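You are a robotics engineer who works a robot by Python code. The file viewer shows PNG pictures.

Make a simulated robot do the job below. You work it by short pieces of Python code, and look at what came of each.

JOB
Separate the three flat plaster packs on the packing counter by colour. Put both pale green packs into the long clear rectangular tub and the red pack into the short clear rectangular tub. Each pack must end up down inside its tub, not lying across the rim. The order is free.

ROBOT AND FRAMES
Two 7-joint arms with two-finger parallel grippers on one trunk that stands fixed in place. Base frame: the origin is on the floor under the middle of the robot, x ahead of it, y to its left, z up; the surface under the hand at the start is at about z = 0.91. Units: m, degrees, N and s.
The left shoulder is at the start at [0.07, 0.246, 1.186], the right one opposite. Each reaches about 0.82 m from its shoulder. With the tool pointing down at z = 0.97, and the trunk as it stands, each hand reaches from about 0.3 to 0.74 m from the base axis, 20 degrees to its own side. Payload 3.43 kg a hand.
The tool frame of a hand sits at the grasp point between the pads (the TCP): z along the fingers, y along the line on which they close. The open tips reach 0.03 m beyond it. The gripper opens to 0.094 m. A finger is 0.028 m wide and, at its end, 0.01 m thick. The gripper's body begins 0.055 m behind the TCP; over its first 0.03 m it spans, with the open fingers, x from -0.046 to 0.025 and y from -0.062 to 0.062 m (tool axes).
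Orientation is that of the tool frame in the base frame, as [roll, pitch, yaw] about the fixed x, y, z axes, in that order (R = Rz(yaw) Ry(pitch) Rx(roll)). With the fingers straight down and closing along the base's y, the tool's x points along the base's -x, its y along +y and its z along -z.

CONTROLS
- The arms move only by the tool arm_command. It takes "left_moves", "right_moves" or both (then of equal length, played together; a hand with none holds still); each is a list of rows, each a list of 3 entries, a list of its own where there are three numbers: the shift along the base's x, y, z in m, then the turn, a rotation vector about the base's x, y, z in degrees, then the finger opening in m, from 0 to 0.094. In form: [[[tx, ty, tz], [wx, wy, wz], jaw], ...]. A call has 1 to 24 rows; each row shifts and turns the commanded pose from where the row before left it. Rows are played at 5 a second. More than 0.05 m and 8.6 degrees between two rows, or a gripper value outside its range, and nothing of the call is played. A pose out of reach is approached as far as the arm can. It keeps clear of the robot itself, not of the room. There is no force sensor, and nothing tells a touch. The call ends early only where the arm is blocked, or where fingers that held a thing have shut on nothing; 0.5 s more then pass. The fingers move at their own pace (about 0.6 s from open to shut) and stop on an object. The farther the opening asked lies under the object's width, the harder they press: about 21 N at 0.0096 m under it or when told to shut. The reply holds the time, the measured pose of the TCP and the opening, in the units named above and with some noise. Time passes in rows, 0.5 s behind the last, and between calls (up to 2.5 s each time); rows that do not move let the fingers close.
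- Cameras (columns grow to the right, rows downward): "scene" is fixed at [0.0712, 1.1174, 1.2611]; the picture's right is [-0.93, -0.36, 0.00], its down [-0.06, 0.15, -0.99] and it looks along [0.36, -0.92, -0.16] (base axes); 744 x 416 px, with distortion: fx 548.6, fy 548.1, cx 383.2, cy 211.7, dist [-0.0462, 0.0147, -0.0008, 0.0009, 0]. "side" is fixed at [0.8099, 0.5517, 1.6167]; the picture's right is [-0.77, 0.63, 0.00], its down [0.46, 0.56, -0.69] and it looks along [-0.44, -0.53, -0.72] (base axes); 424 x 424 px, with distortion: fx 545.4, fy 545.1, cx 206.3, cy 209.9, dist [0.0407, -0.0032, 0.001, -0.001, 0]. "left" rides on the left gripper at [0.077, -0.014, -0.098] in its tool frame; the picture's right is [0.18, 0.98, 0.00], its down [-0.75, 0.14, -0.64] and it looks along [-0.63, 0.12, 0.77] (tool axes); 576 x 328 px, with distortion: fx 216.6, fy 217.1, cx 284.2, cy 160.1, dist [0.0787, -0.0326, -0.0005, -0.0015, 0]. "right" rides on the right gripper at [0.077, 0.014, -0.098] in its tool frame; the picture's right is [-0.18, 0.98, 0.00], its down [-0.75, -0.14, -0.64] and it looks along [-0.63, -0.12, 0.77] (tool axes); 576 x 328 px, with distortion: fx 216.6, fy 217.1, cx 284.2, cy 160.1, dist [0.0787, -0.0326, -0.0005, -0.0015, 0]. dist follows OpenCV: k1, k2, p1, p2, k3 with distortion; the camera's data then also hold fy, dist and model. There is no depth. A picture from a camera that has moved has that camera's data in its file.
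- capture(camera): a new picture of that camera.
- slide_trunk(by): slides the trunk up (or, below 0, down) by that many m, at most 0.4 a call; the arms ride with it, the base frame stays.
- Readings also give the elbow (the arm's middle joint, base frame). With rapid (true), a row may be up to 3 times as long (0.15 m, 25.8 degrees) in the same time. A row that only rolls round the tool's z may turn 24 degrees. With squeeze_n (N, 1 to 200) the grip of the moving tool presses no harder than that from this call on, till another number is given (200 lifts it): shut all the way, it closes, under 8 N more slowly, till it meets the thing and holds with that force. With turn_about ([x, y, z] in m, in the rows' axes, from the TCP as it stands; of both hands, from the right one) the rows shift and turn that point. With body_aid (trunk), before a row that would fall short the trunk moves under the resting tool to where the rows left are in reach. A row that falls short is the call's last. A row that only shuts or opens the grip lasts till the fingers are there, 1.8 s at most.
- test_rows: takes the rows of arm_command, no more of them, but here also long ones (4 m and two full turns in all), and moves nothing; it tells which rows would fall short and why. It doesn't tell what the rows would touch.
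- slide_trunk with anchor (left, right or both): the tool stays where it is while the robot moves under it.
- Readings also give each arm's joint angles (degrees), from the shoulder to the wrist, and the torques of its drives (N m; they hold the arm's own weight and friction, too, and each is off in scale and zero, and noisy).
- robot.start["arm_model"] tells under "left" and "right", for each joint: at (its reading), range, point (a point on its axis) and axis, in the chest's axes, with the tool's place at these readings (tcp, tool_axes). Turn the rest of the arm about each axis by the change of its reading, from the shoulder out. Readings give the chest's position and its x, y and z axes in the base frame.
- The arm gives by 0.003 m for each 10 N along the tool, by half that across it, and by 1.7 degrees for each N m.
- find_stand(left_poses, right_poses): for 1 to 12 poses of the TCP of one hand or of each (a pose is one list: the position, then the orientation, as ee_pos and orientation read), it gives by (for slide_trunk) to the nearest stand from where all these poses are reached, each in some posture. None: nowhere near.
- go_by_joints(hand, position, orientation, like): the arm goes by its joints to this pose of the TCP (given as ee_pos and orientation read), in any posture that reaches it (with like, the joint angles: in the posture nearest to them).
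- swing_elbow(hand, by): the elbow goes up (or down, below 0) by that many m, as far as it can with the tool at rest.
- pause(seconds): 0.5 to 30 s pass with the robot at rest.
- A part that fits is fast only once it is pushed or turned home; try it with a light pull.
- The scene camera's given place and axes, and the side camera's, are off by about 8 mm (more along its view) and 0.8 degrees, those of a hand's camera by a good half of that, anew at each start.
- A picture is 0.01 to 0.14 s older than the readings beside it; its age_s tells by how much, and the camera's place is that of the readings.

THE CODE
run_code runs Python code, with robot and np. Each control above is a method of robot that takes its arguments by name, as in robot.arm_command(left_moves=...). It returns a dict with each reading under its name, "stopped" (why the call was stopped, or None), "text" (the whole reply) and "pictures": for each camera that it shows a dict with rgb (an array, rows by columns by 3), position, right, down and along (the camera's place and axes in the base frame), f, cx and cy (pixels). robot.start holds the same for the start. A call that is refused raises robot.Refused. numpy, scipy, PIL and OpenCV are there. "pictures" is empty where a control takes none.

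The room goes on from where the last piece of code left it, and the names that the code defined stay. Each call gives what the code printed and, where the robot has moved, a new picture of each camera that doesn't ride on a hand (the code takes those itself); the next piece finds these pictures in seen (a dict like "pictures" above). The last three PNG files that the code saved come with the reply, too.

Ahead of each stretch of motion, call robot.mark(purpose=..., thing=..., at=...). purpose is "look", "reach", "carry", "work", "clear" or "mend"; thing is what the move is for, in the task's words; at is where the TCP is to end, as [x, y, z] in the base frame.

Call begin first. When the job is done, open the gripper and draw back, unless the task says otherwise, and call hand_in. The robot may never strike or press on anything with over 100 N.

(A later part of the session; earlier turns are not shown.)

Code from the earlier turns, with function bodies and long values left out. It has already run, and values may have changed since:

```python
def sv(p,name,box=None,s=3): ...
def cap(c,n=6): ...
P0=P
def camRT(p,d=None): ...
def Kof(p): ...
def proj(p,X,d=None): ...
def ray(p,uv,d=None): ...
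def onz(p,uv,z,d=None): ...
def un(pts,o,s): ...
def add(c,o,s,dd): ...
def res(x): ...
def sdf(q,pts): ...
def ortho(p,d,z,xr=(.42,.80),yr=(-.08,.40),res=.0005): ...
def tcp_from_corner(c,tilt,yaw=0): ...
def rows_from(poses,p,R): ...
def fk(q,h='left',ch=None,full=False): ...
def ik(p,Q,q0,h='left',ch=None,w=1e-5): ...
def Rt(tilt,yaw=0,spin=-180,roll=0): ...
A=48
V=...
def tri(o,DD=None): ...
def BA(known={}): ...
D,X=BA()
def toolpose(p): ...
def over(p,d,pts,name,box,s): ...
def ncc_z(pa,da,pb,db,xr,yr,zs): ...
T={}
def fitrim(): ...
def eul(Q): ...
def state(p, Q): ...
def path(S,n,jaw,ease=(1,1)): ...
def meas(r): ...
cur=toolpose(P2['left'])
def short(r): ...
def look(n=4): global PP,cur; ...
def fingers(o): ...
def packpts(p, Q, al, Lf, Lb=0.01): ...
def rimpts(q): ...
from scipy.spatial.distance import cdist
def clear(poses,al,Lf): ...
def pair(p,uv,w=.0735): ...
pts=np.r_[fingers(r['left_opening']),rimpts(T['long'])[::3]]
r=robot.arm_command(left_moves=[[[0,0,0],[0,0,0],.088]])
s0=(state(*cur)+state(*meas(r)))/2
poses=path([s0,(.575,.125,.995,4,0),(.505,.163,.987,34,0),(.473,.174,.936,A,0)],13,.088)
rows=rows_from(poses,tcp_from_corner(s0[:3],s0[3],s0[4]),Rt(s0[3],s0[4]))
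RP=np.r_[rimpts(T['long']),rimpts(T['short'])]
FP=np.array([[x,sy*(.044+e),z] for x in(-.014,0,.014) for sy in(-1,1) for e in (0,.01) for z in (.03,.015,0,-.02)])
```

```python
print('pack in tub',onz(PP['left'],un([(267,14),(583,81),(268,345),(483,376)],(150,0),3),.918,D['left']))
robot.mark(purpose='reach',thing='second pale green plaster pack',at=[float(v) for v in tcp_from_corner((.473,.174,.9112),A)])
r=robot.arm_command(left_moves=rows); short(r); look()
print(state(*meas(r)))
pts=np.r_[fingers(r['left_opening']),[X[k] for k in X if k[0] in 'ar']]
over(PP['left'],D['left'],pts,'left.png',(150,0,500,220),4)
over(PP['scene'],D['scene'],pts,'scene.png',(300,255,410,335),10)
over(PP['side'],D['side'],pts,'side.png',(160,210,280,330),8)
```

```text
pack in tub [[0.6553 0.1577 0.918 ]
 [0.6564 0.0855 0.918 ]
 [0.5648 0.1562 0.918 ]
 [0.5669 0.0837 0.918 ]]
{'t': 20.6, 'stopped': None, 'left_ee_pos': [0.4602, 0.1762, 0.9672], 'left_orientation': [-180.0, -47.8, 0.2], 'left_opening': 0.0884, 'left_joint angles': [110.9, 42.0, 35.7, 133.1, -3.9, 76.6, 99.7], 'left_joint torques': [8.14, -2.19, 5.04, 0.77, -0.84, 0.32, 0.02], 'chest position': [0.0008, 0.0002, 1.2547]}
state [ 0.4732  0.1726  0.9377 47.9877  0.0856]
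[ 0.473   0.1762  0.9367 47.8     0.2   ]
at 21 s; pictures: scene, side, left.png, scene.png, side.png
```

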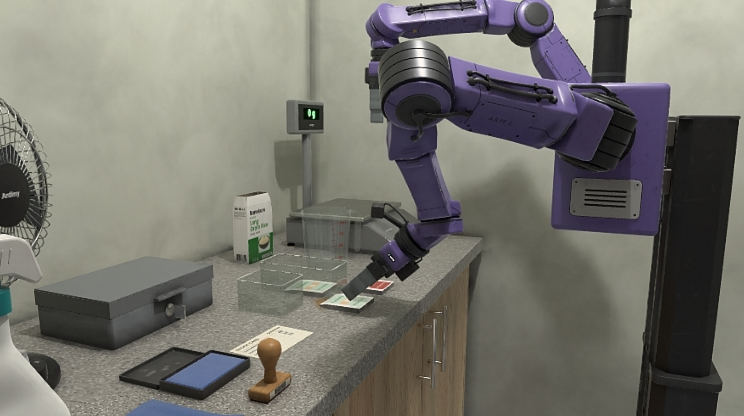

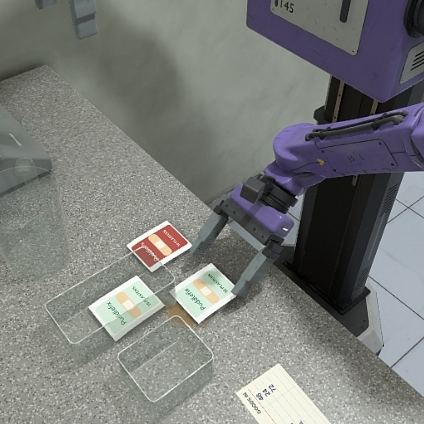

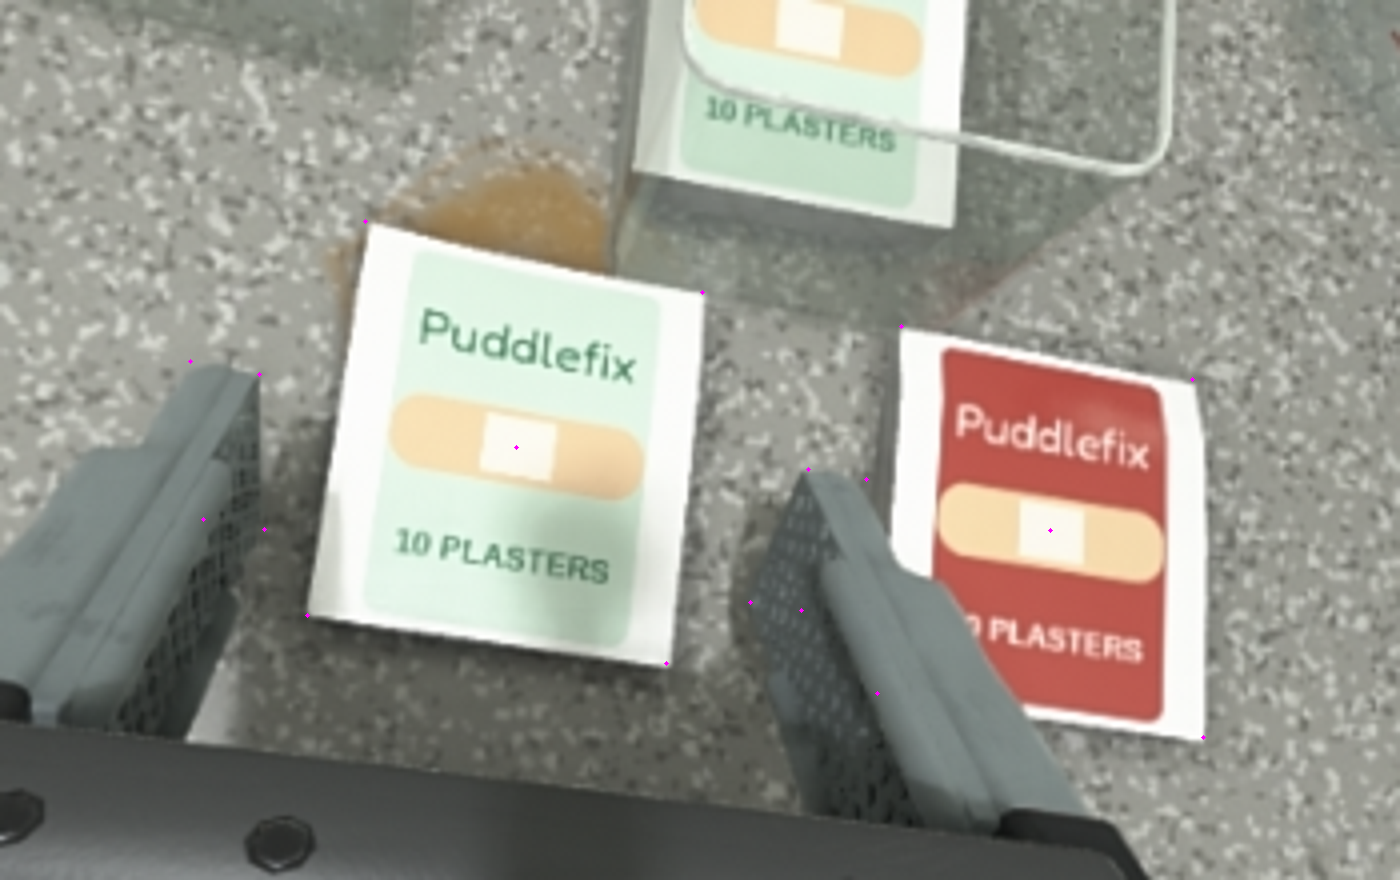

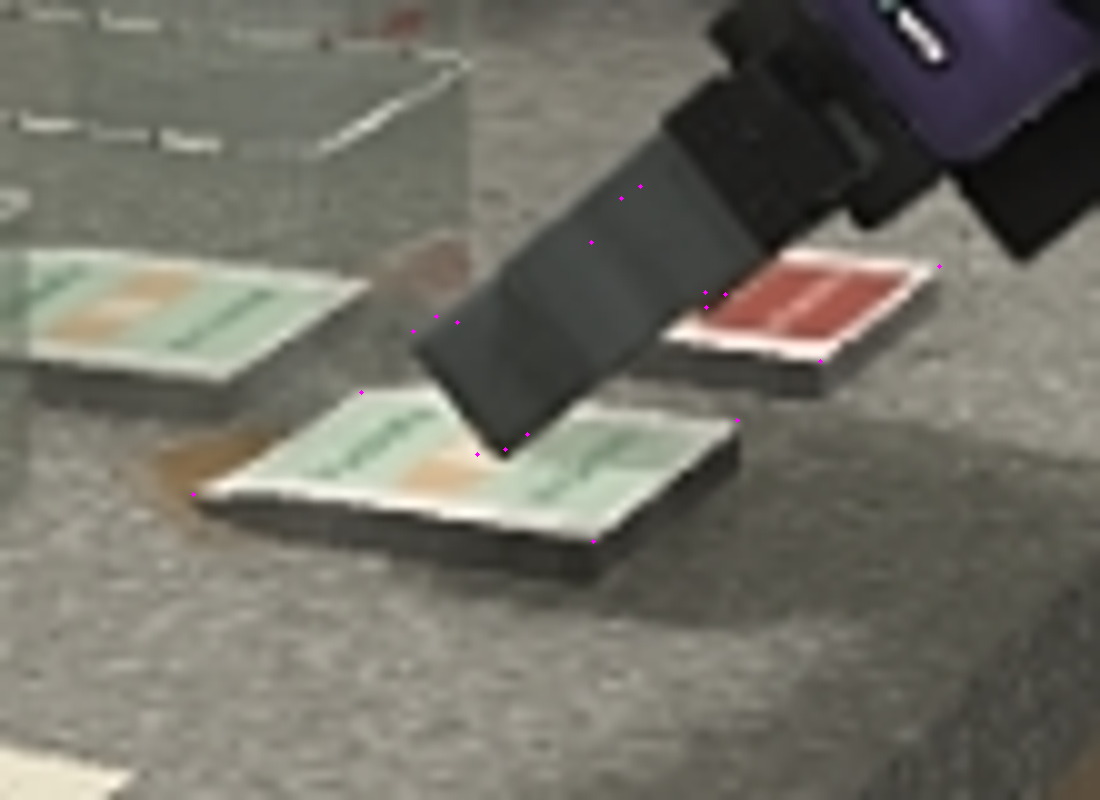

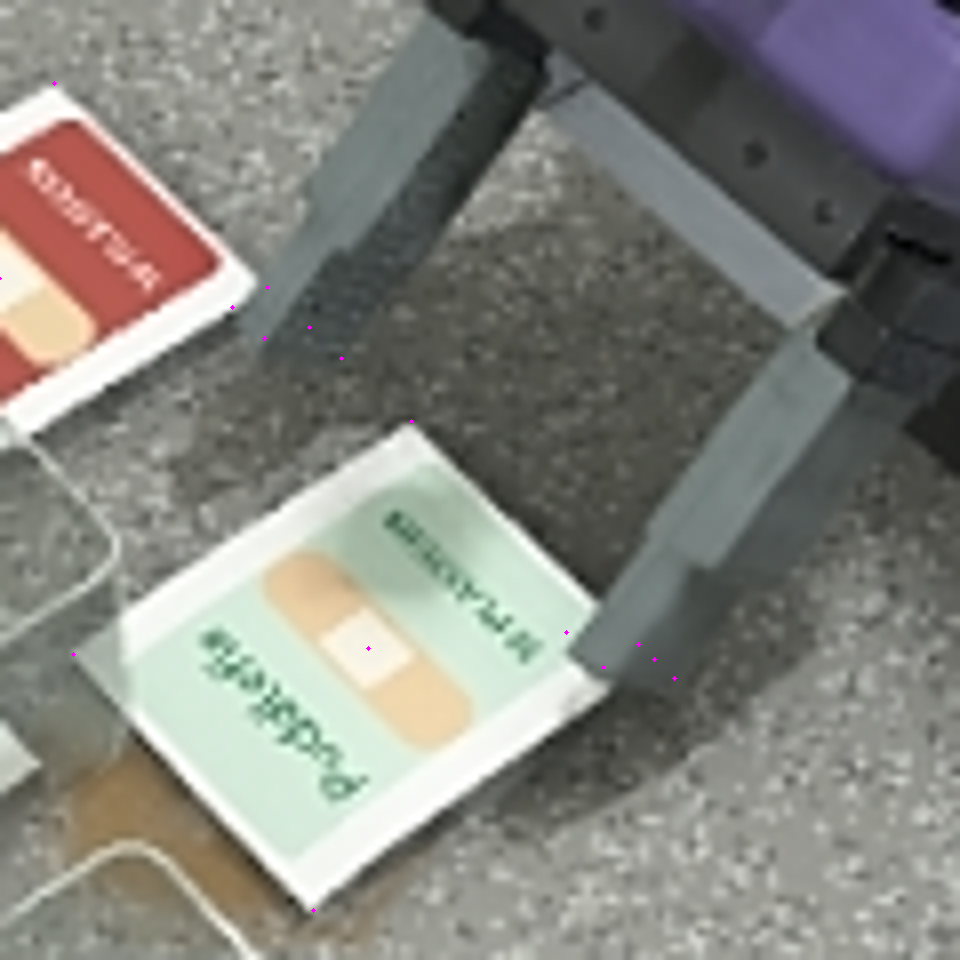

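```python
s0=state(*cur)
poses=path([s0,s0+[-.0003,.0008,-.0252,0,0]],5,.088)
rows=rows_from(poses,*cur)+[[[0,0,0],[0,0,0],0.],[[0,0,0],[0,0,0],0.]]
r=robot.arm_command(left_moves=rows,squeeze_n=10); short(r); look()
print(state(*meas(r)))
pts=np.r_[fingers(r['left_opening']),[X[k] for k in X if k[0] in 'ar']]
over(PP['left'],D['left'],pts,'left.png',(150,0,500,220),3)
over(PP['scene'],D['scene'],pts,'scene.png',(300,255,410,335),10)
```

```text
{'t': 23.3, 'stopped': None, 'left_ee_pos': [0.4596, 0.1756, 0.9403], 'left_orientation': [180.0, -48.1, 0.2], 'left_opening': 0.0729, 'left_joint angles': [106.0, 40.3, 35.0, 130.3, -8.5, 77.1, 102.4], 'left_joint torques': [8.73, -1.68, 4.89, 1.23, -0.59, 0.32, -0.05], 'chest position': [0.0006, 0.0002, 1.2547]}
state [ 0.4712  0.1751  0.9101 47.9656  0.144 ]
[ 0.4726  0.1756  0.9098 48.1     0.2   ]
at 23 s; pictures: scene, side, left.png, scene.png
```

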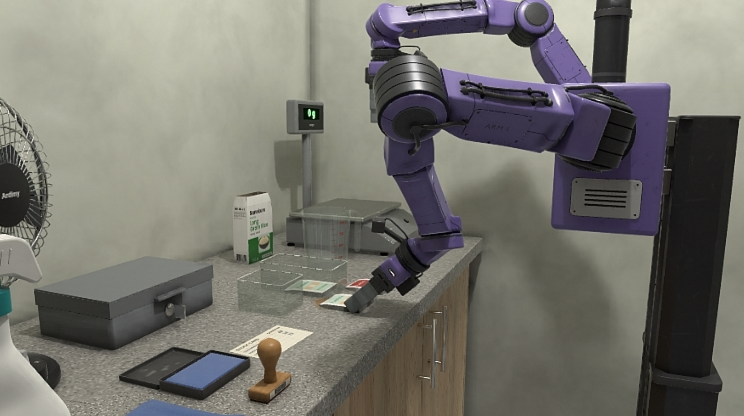

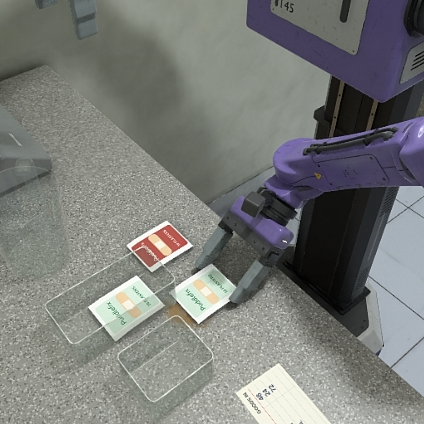

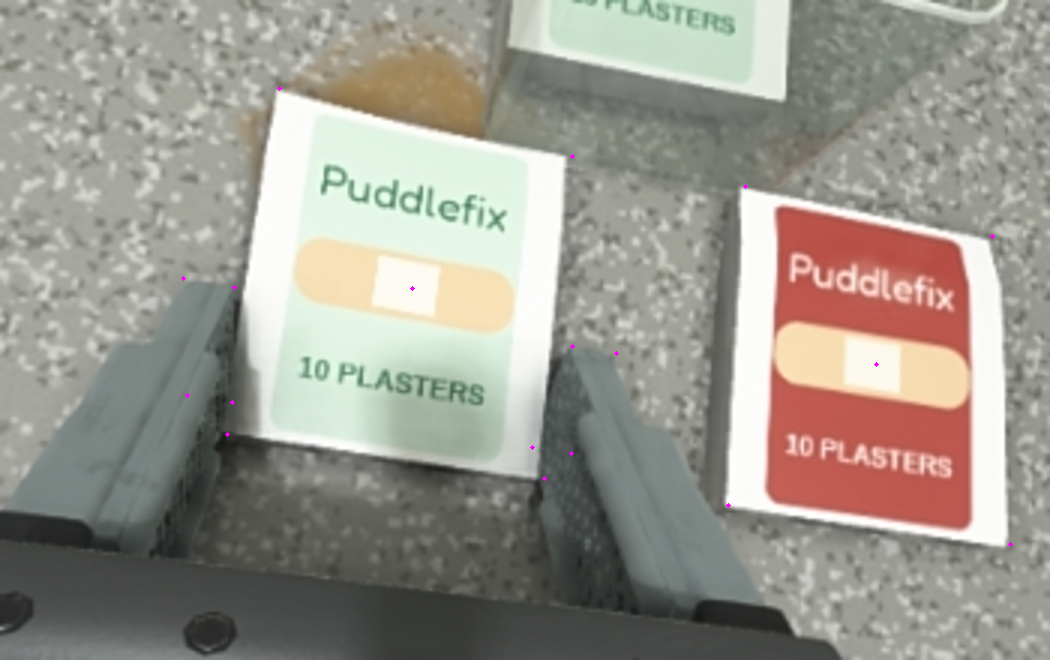

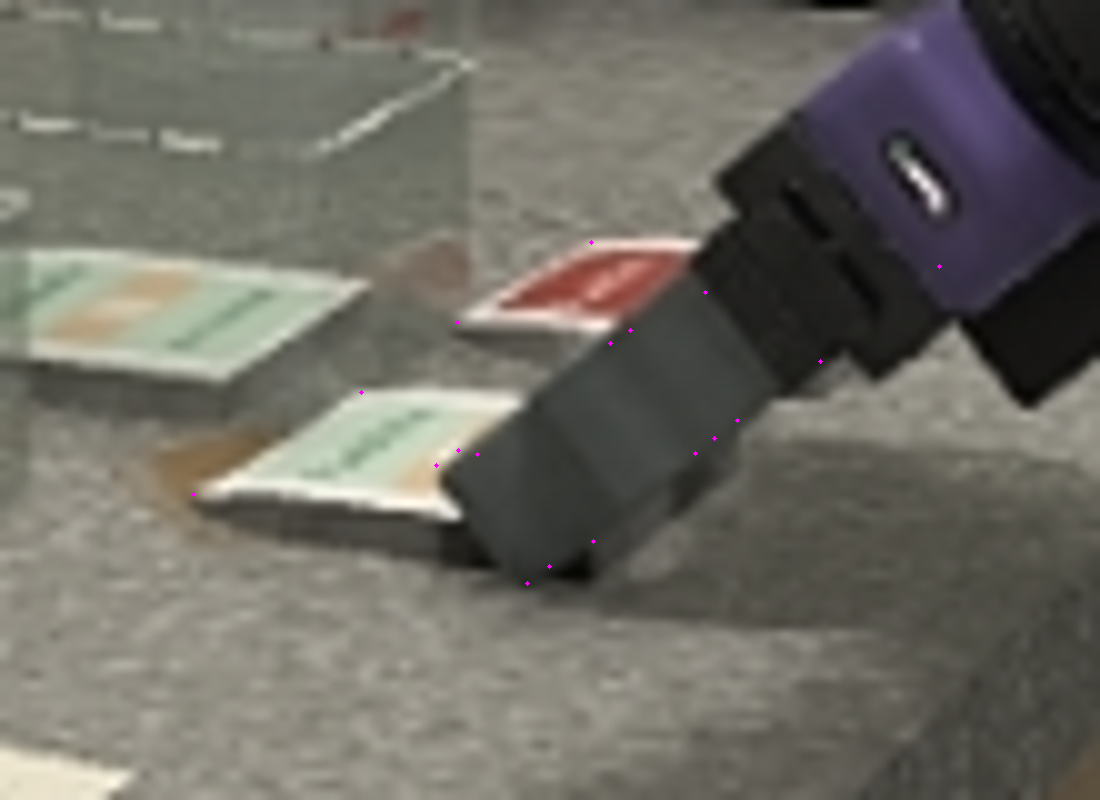

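```python
def pose(s): return tcp_from_corner(s[:3],s[3],s[4]),Rt(s[3],s[4])
s0=(state(*cur)+state(*meas(r)))/2
poses=path([s0,(.462,.172,.95,48,0),(.472,.157,1.0,45,0),(.55,.129,1.036,23,0),(.650,.119,1.040,0,0)],15,0.)
clear(poses,48,.075)
rows=rows_from(poses,*pose(s0)); print(max(np.linalg.norm(r_[1]) for r_ in rows),max(np.linalg.norm(r_[0]) for r_ in rows))
tr=robot.test_rows(left_moves=rows+[[[0,0,-.066],[0,0,0],0]])['text']; print(tr)
if tr.startswith('every'):
    robot.mark(purpose='carry',thing='second pale green plaster pack',at=[float(v) for v in tcp_from_corner((.650,.119,.9745),0)])
    r=robot.arm_command(left_moves=rows); short(r); look(); print(state(*meas(r)))
    pts=np.r_[fingers(r['left_opening']),rimpts(T['long'])[::3]]
    over(PP['left'],D['left'],pts,'left.png',(190,0,390,190),5)
    over(PP['scene'],D['scene'],pts,'scene.png',(230,180,370,320),7)
    over(PP['side'],D['side'],pts,'side.png',(20,190,220,380),5)
```

```text
[(0.046, 0.914), (0.034, 0.926), (0.018, 0.944), (0.008, 0.969), (0.023, 0.993), (0.033, 1.002), (0.037, 1.006), (0.037, 1.005), (0.032, 1.001), (0.027, 0.996), (0.022, 0.992), (0.019, 0.988), (0.016, 0.986), (0.015, 0.984), (0.014, 0.983)]
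7.146412656973092 0.031731242051277884
every row is in reach
{'t': 26.8, 'stopped': None, 'left_ee_pos': [0.6655, 0.1181, 1.0703], 'left_orientation': [179.8, -0.2, -0.1], 'left_opening': 0.0726, 'left_joint angles': [101.8, 5.7, 57.4, 39.2, 93.1, 96.3, -1.9], 'left_joint torques': [14.17, -0.01, 3.84, -4.53, -0.23, -0.08, 0.02], 'chest position': [0.0008, 0.0, 1.2547]}
state [ 0.6512  0.1178  1.04    0.2081 -0.2017]
[ 0.6516  0.118   1.0403  0.2    -0.1007]
at 27 s; pictures: scene, side, left.png, scene.png, side.png
```

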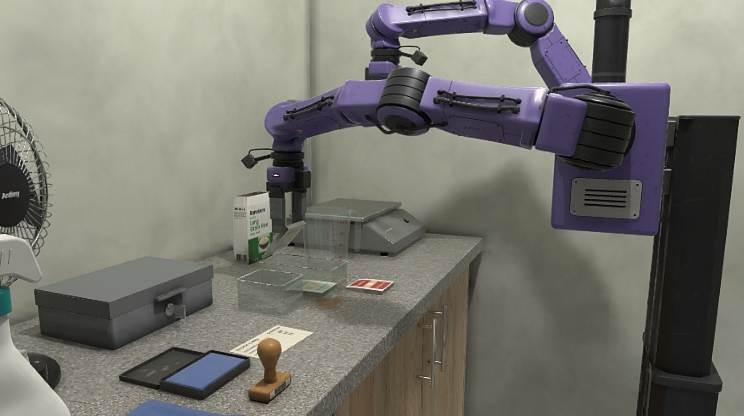

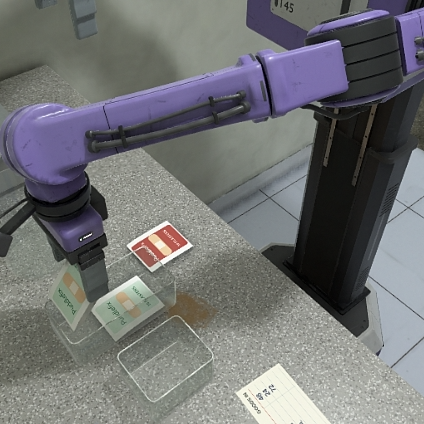

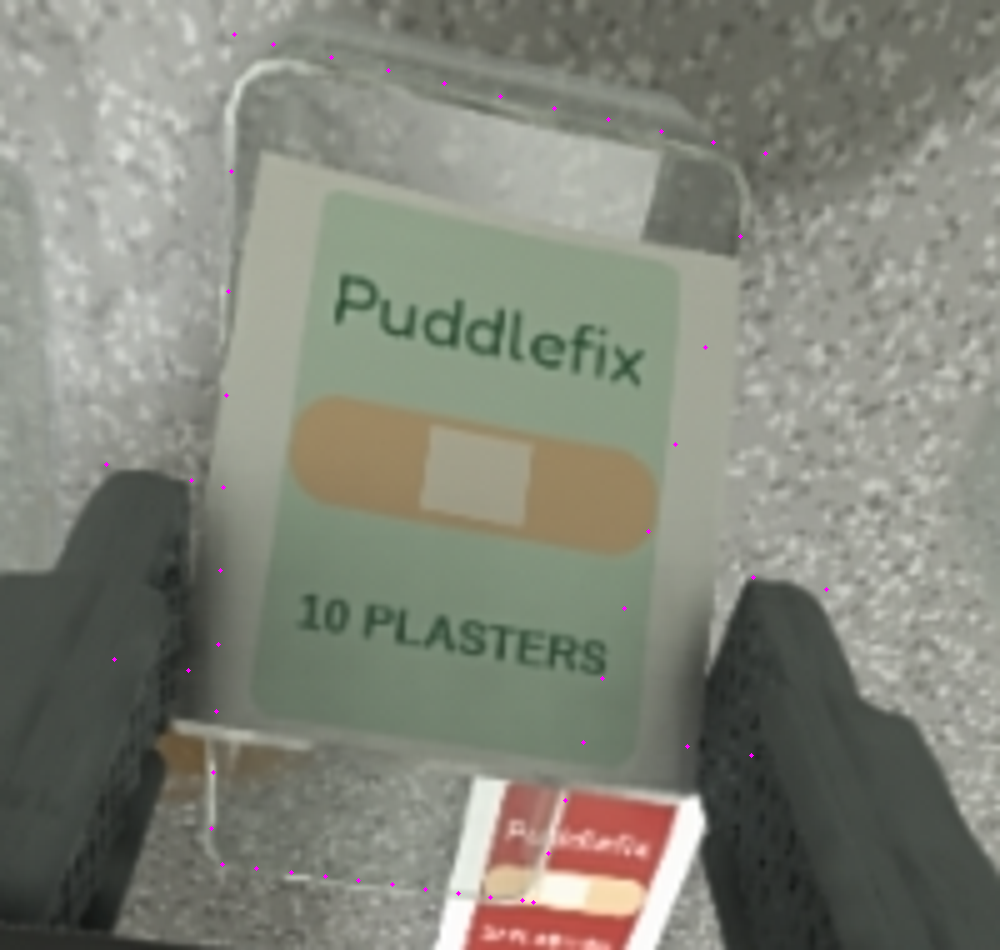

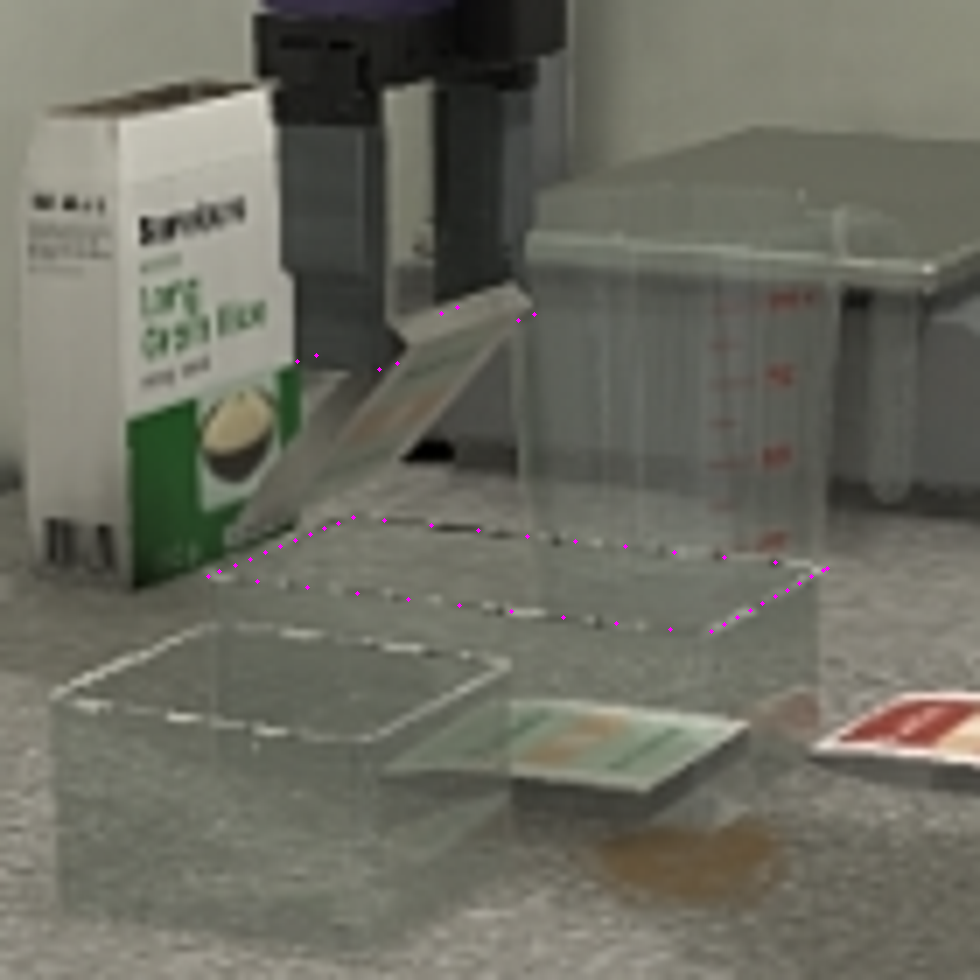

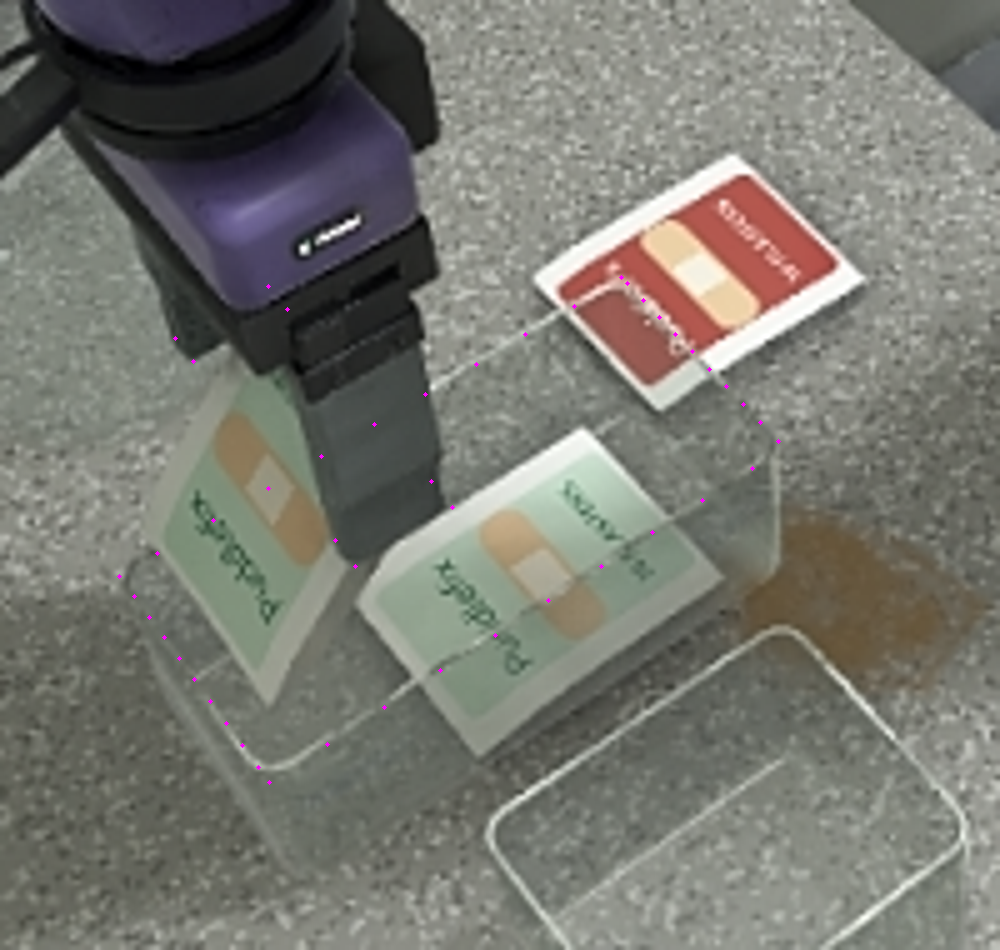

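```python
print(pair(PP['left'],un([(261,151),(740,258)],(190,0),5)))
print(pair(PP['left'],un([(172,718),(699,795)],(190,0),5)))
print(onz(PP['left'],un([(230,140),(225,310),(747,205),(742,240),(330,70),(480,104),(680,147),(211,800),(561,800)],(190,0),5),.9705,D['left']))
V['l']=('left',PP['left']);V['s']=('side',PP['side'])
print(tri({'l':un((261,151),(190,0),5),'s':un((269,708),(20,190),5)}),tri({'l':un((740,258),(190,0),5),'s':un((141,525),(20,190),5)}))
print('rice box',onz(P0['right'],un([(594,362),(677,352)],(0,0),2),.908,D['right']))
```

```text
[[0.7045 0.154  0.984 ]
 [0.7037 0.0806 0.984 ]
 [0.7041 0.1173 0.984 ]]
[[0.6504 0.1543 1.0499]
 [0.6497 0.0809 1.0499]
 [0.65   0.1176 1.0499]]
[[0.7025 0.1604 0.9705]
 [0.6777 0.1606 0.9705]
 [0.7085 0.0784 0.9705]
 [0.7036 0.0774 0.9705]
 [0.7141 0.146  0.9705]
 [0.7141 0.1232 0.9705]
 [0.7142 0.0915 0.9705]
 [0.5679 0.1605 0.9705]
 [0.582  0.0789 0.9705]]
[0.7067 0.1534 0.9894] [0.7058 0.0828 0.9917]
rice box [[ 0.8594 -0.1125  0.908 ]
 [ 0.8604 -0.0032  0.908 ]]
at 27 s; pictures: none, as the robot has not moved
```

```python
s0=state(*cur)
poses=path([s0,s0+[-.0015,.0015,-.010,0,0],s0+[-.0025,.0016,-.0645,0,0]],7,0.)
r=robot.arm_command(left_moves=rows_from(poses,*cur)); short(r)
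if r['stopped'] is None and r['left_opening']>.07:
    robot.mark(purpose='clear',thing='second pale green plaster pack',at=r['left_ee_pos'])
    r=robot.arm_command(left_moves=[[[0,0,0],[0,0,0],.088]]); short(r)
look(); print(state(*meas(r)))
pts=np.r_[fingers(r['left_opening']),rimpts(T['long'])[::3],[X[k] for k in X if k[0] in 'r']]
over(PP['left'],D['left'],pts,'left.png',(150,0,430,220),4)
over(PP['scene'],D['scene'],pts,'scene.png',(230,210,400,320),7)
over(PP['side'],D['side'],pts,'side.png',(20,190,220,380),5)
```

```text
{'t': 28.5, 'stopped': None, 'left_ee_pos': [0.663, 0.1201, 1.0059], 'left_orientation': [-179.7, 0.1, -0.1], 'left_opening': 0.0726, 'left_joint angles': [95.4, 5.4, 57.6, 38.6, 92.3, 89.9, 1.2], 'left_joint torques': [14.32, -0.59, 4.12, -4.3, -0.12, -0.13, 0.04], 'chest position': [0.0009, 0.0, 1.2547]}
{'t': 29.1, 'stopped': None, 'left_ee_pos': [0.6616, 0.1191, 1.0051], 'left_orientation': [-179.7, 0.1, -0.1], 'left_opening': 0.0874, 'left_joint angles': [95.5, 5.5, 57.6, 39.1, 92.3, 89.7, 1.5], 'left_joint torques': [14.33, 0.43, 4.13, -4.14, -0.07, 0.03, -0.02], 'chest position': [0.0007, 0.0001, 1.2547]}
state [ 0.6482  0.1197  0.9762 -0.0344 -0.1579]
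[ 0.6475  0.1193  0.9751 -0.1    -0.1005]
at 29 s; pictures: scene, side, left.png, scene.png, side.png
```

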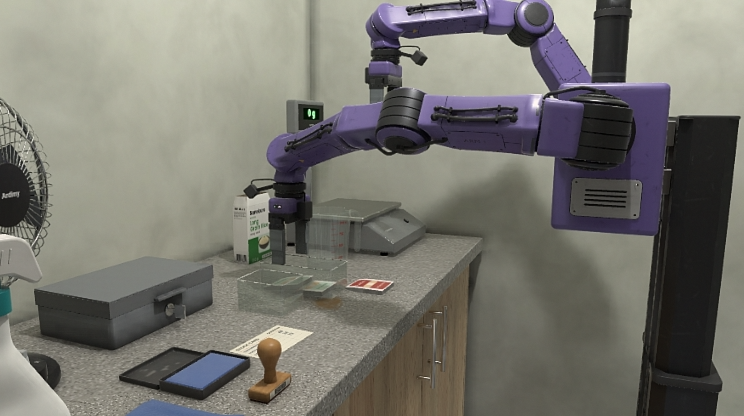

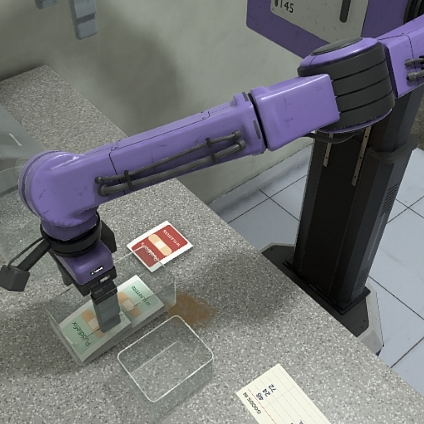

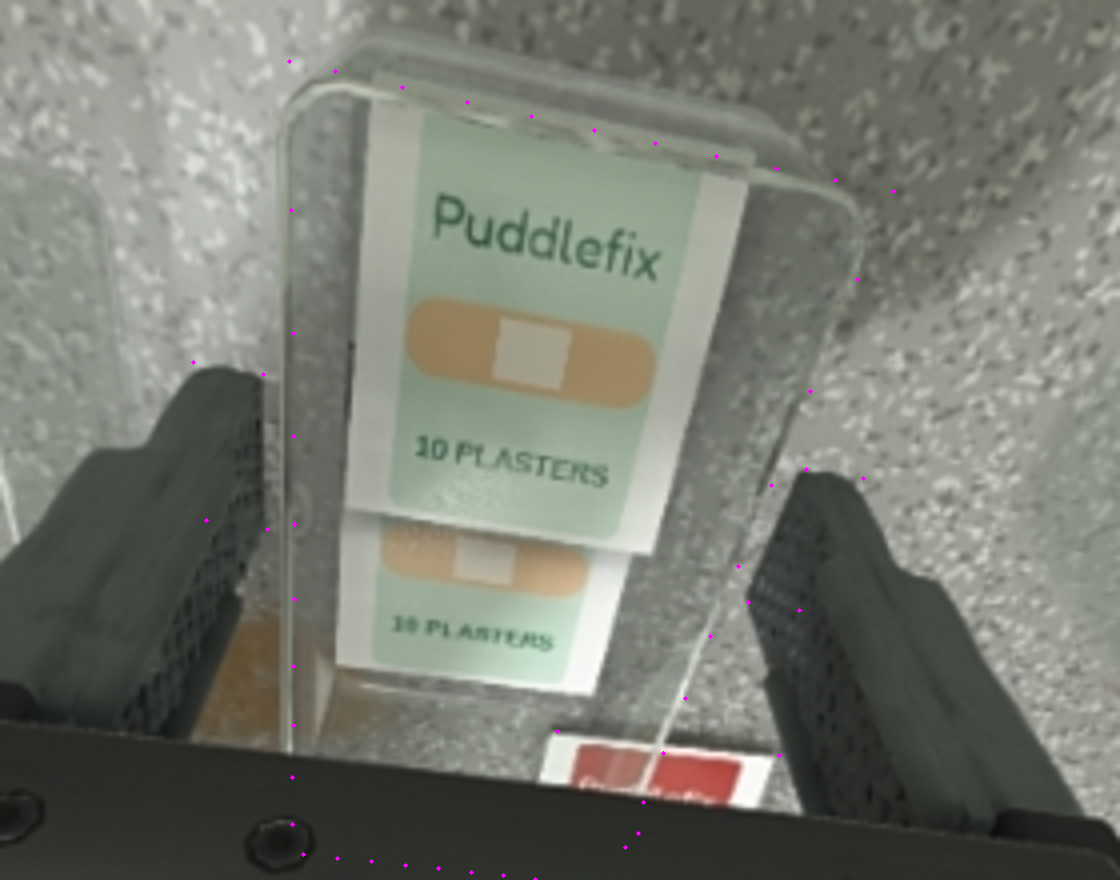

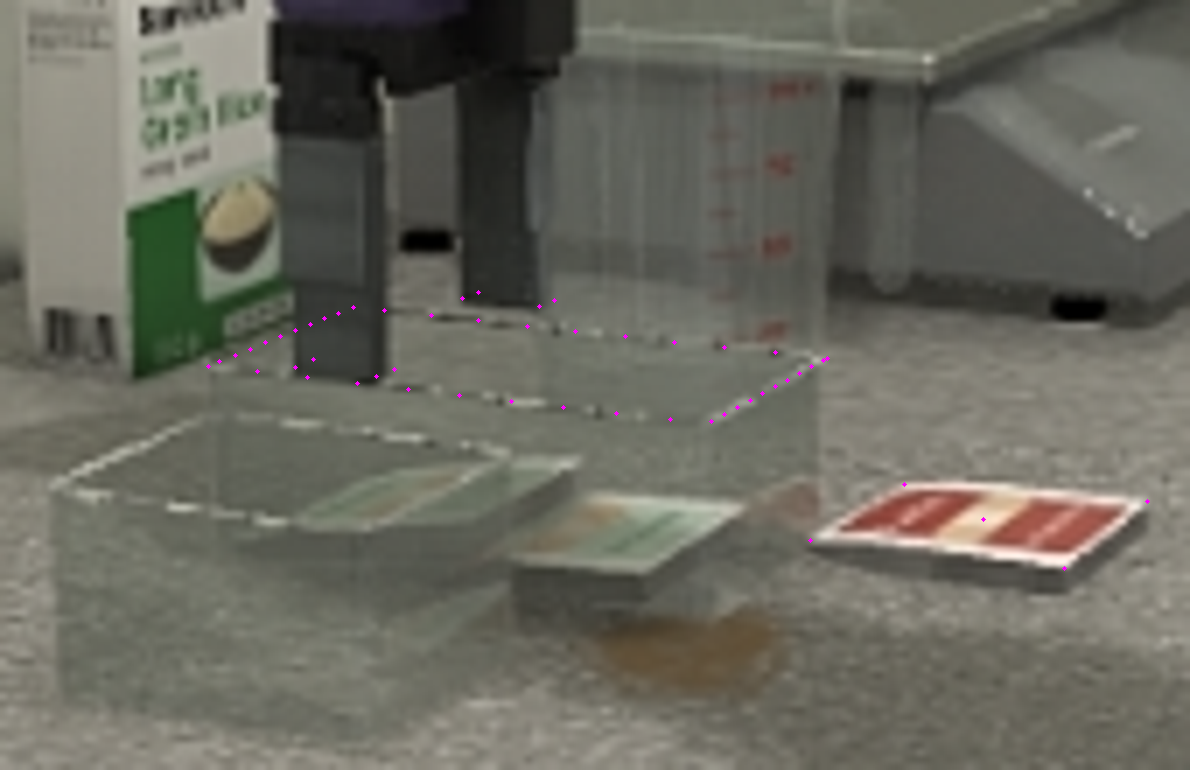

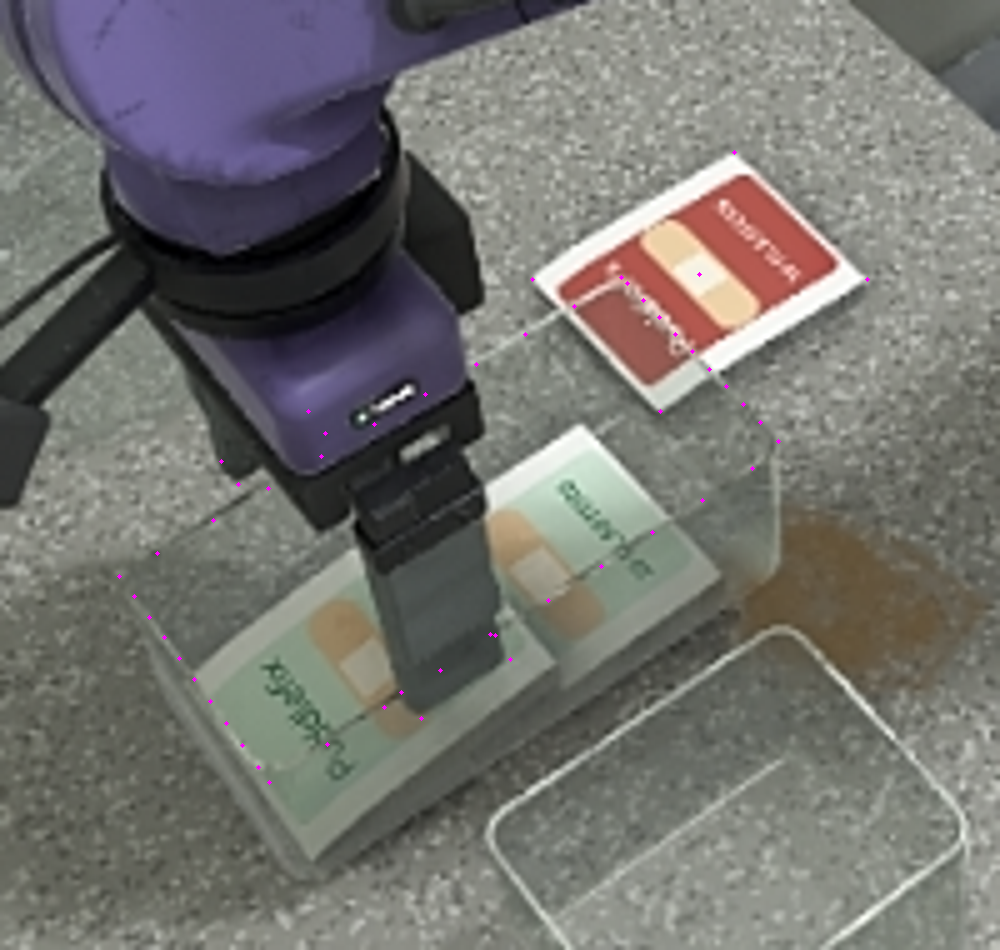

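```python
print('jug base',onz(P0['right'],un([(620,222),(665,215),(620,180)],(0,0),2),.908,D['right']),'top',onz(P0['right'],un([(712,320),(630,250)],(0,0),2),1.05,D['right']))
s0=(state(*cur)+state(*meas(r)))/2
poses=path([s0,(.62,.118,.995,8,0),(.56,.105,1.0,23,0),(.503,.072,.987,38,0),(.473,.0545,.936,A,0)],14,.088)
rows=rows_from(poses,*pose(s0)); print(max(np.linalg.norm(r_[1]) for r_ in rows))
print([round(float(cdist(p+FP@Q.T,RP).min()),3) for p,Q,j in poses])
tr=robot.test_rows(left_moves=rows+[[[0,0,-.026],[0,0,0],.088]])['text']; print(tr)
if tr.startswith('every'):
    robot.mark(purpose='reach',thing='red plaster pack',at=[float(v) for v in tcp_from_corner((.473,.0545,.911),A)])
    r=robot.arm_command(left_moves=rows); short(r); look()
    print(state(*meas(r)))
    pts=np.r_[fingers(r['left_opening']),[X[k] for k in X if k[0] in 'r']]
    over(PP['left'],D['left'],pts,'left.png',(150,0,430,220),4)
    over(PP['scene'],D['scene'],pts,'scene.png',(320,240,430,320),10)
    over(PP['side'],D['side'],np.r_[pts,rimpts(T['short'])[::3]],'side.png',(90,170,250,410),4)
```

```text
jug base [[ 0.6621 -0.0563  0.908 ]
 [ 0.6629 -0.0105  0.908 ]
 [ 0.6183 -0.0517  0.908 ]] top [[ 0.6866  0.0023  1.05  ]
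 [ 0.6105 -0.056   1.05  ]]
5.226067484278717
[0.01, 0.017, 0.024, 0.027, 0.03, 0.03, 0.029, 0.034, 0.04, 0.042, 0.045, 0.049, 0.054, 0.056]
every row is in reach
{'t': 32.5, 'stopped': None, 'left_ee_pos': [0.4623, 0.0567, 0.966], 'left_orientation': [-179.5, -48.1, 0.0], 'left_opening': 0.0874, 'left_joint angles': [111.0, 11.2, 42.6, 122.4, 12.1, 81.8, 111.0], 'left_joint torques': [9.16, 1.54, 4.83, -0.71, -0.74, 0.25, 0.01], 'chest position': [0.0007, 0.0, 1.2547]}
state [ 0.4741  0.0553  0.9352 48.162   0.3925]
[ 0.4753  0.057   0.9355 48.1016  0.3722]
at 32 s; pictures: scene, side, left.png, scene.png, side.png
```

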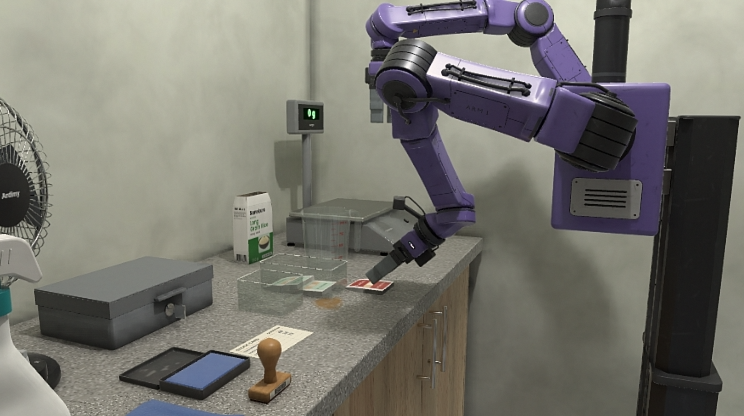

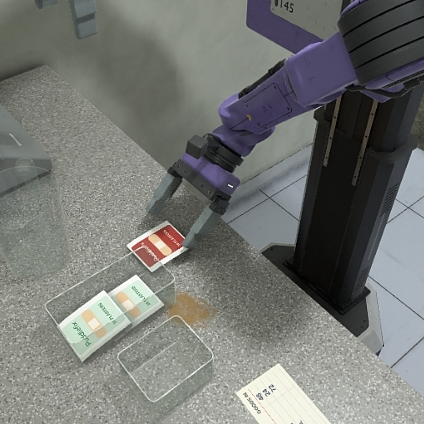

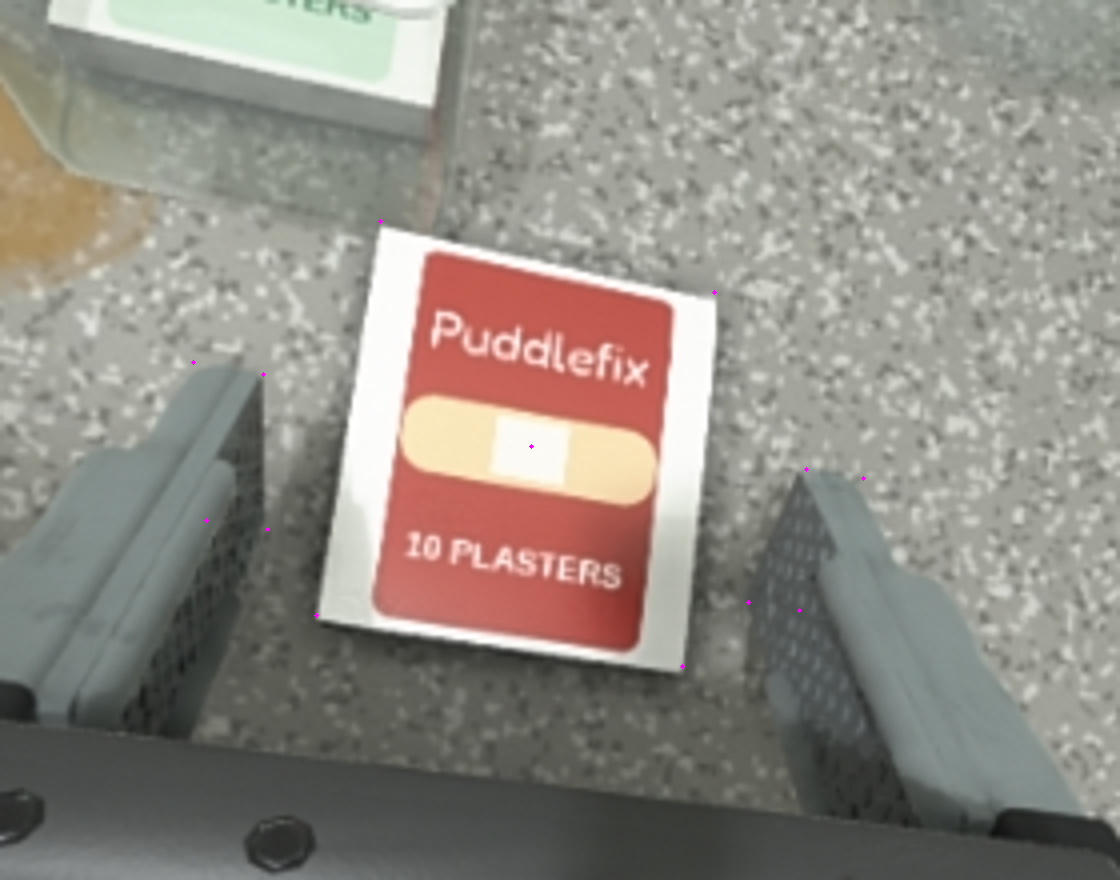

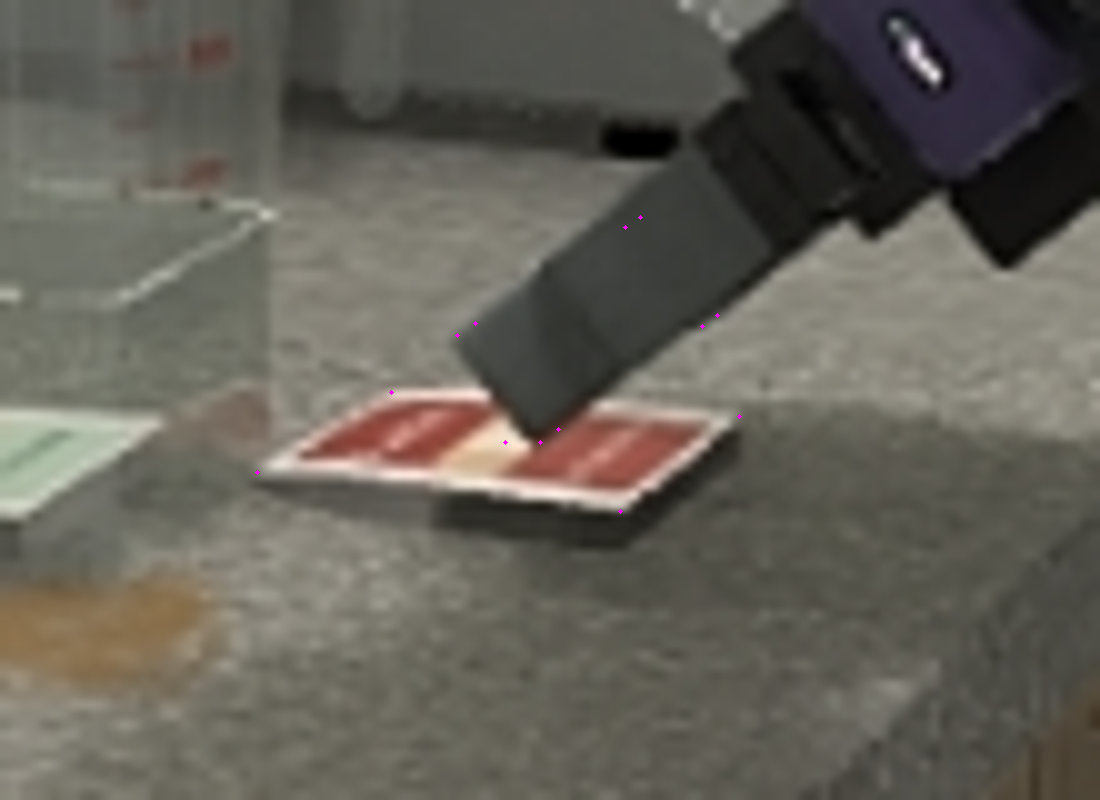

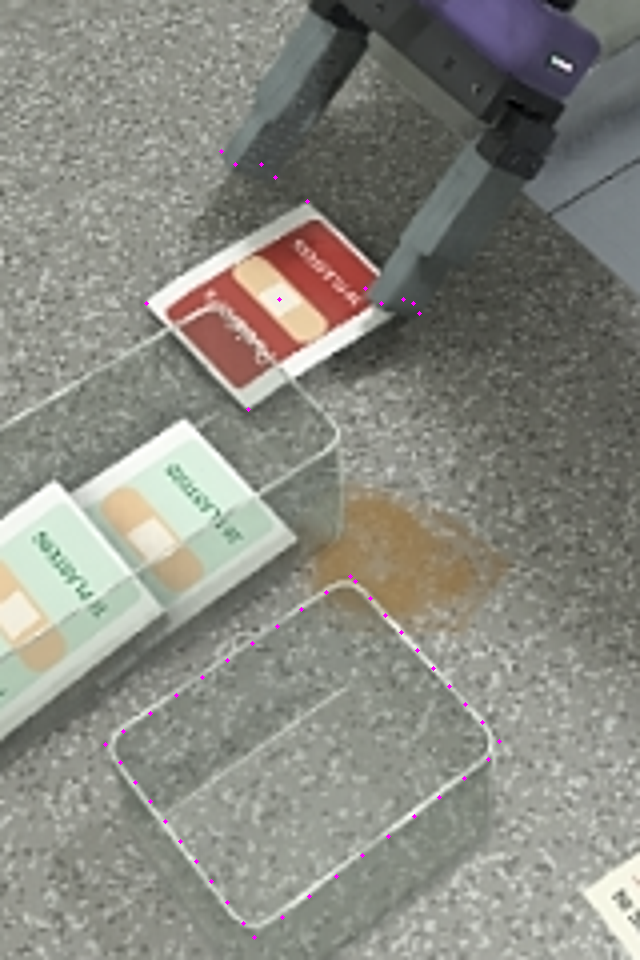

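```python
s0=state(*cur)
poses=path([s0,s0+[-.002,-.0012,-.0242,0,0]],5,.088)
rows=rows_from(poses,*cur)+[[[0,0,0],[0,0,0],0.],[[0,0,0],[0,0,0],0.]]
r=robot.arm_command(left_moves=rows,squeeze_n=10); short(r); look()
print(state(*meas(r)))
pts=np.r_[fingers(r['left_opening']),[X[k] for k in X if k[0] in 'r']]
over(PP['left'],D['left'],pts,'left.png',(150,0,430,220),3)
over(PP['scene'],D['scene'],pts,'scene.png',(320,240,430,320),10)
s0=(state(*cur)+state(*meas(r)))/2
poses=path([s0,(.459,.062,.95,48,.3),(.466,.09,1.0,45,.2),(.535,.185,1.038,21,0),(.621,.249,1.044,-5,0)],16,0.)
clear(poses,48,.074)
rows=rows_from(poses,*pose(s0)); print(max(np.linalg.norm(r_[1]) for r_ in rows),max(np.linalg.norm(r_[0]) for r_ in rows))
tr=robot.test_rows(left_moves=rows+[[[0,0,-.066],[0,0,0],0]])['text']; print(tr)
```

```text
{'t': 35.1, 'stopped': None, 'left_ee_pos': [0.4578, 0.0563, 0.9411], 'left_orientation': [-180.0, -48.1, 0.5], 'left_opening': 0.0731, 'left_joint angles': [107.2, 9.5, 41.0, 120.4, 8.6, 82.6, 113.3], 'left_joint torques': [9.73, 1.47, 4.91, -0.97, -0.63, 0.34, -0.02], 'chest position': [0.0007, 0.0001, 1.2546]}
state [ 0.4714  0.0556  0.9117 48.2299  0.2779]
[ 0.4708  0.0564  0.9106 48.1     0.5   ]
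[(0.044, 0.915), (0.033, 0.928), (0.02, 0.945), (0.012, 0.969), (0.024, 0.992), (0.032, 1.002), (0.037, 1.006), (0.038, 1.007), (0.035, 1.005), (0.031, 1.001), (0.027, 0.996), (0.023, 0.992), (0.021, 0.989), (0.017, 0.986), (0.015, 0.985), (0.015, 0.984)]
6.437526772683436 0.03272662590954823
every row is in reach
at 35 s; pictures: scene, side, left.png, scene.png
```

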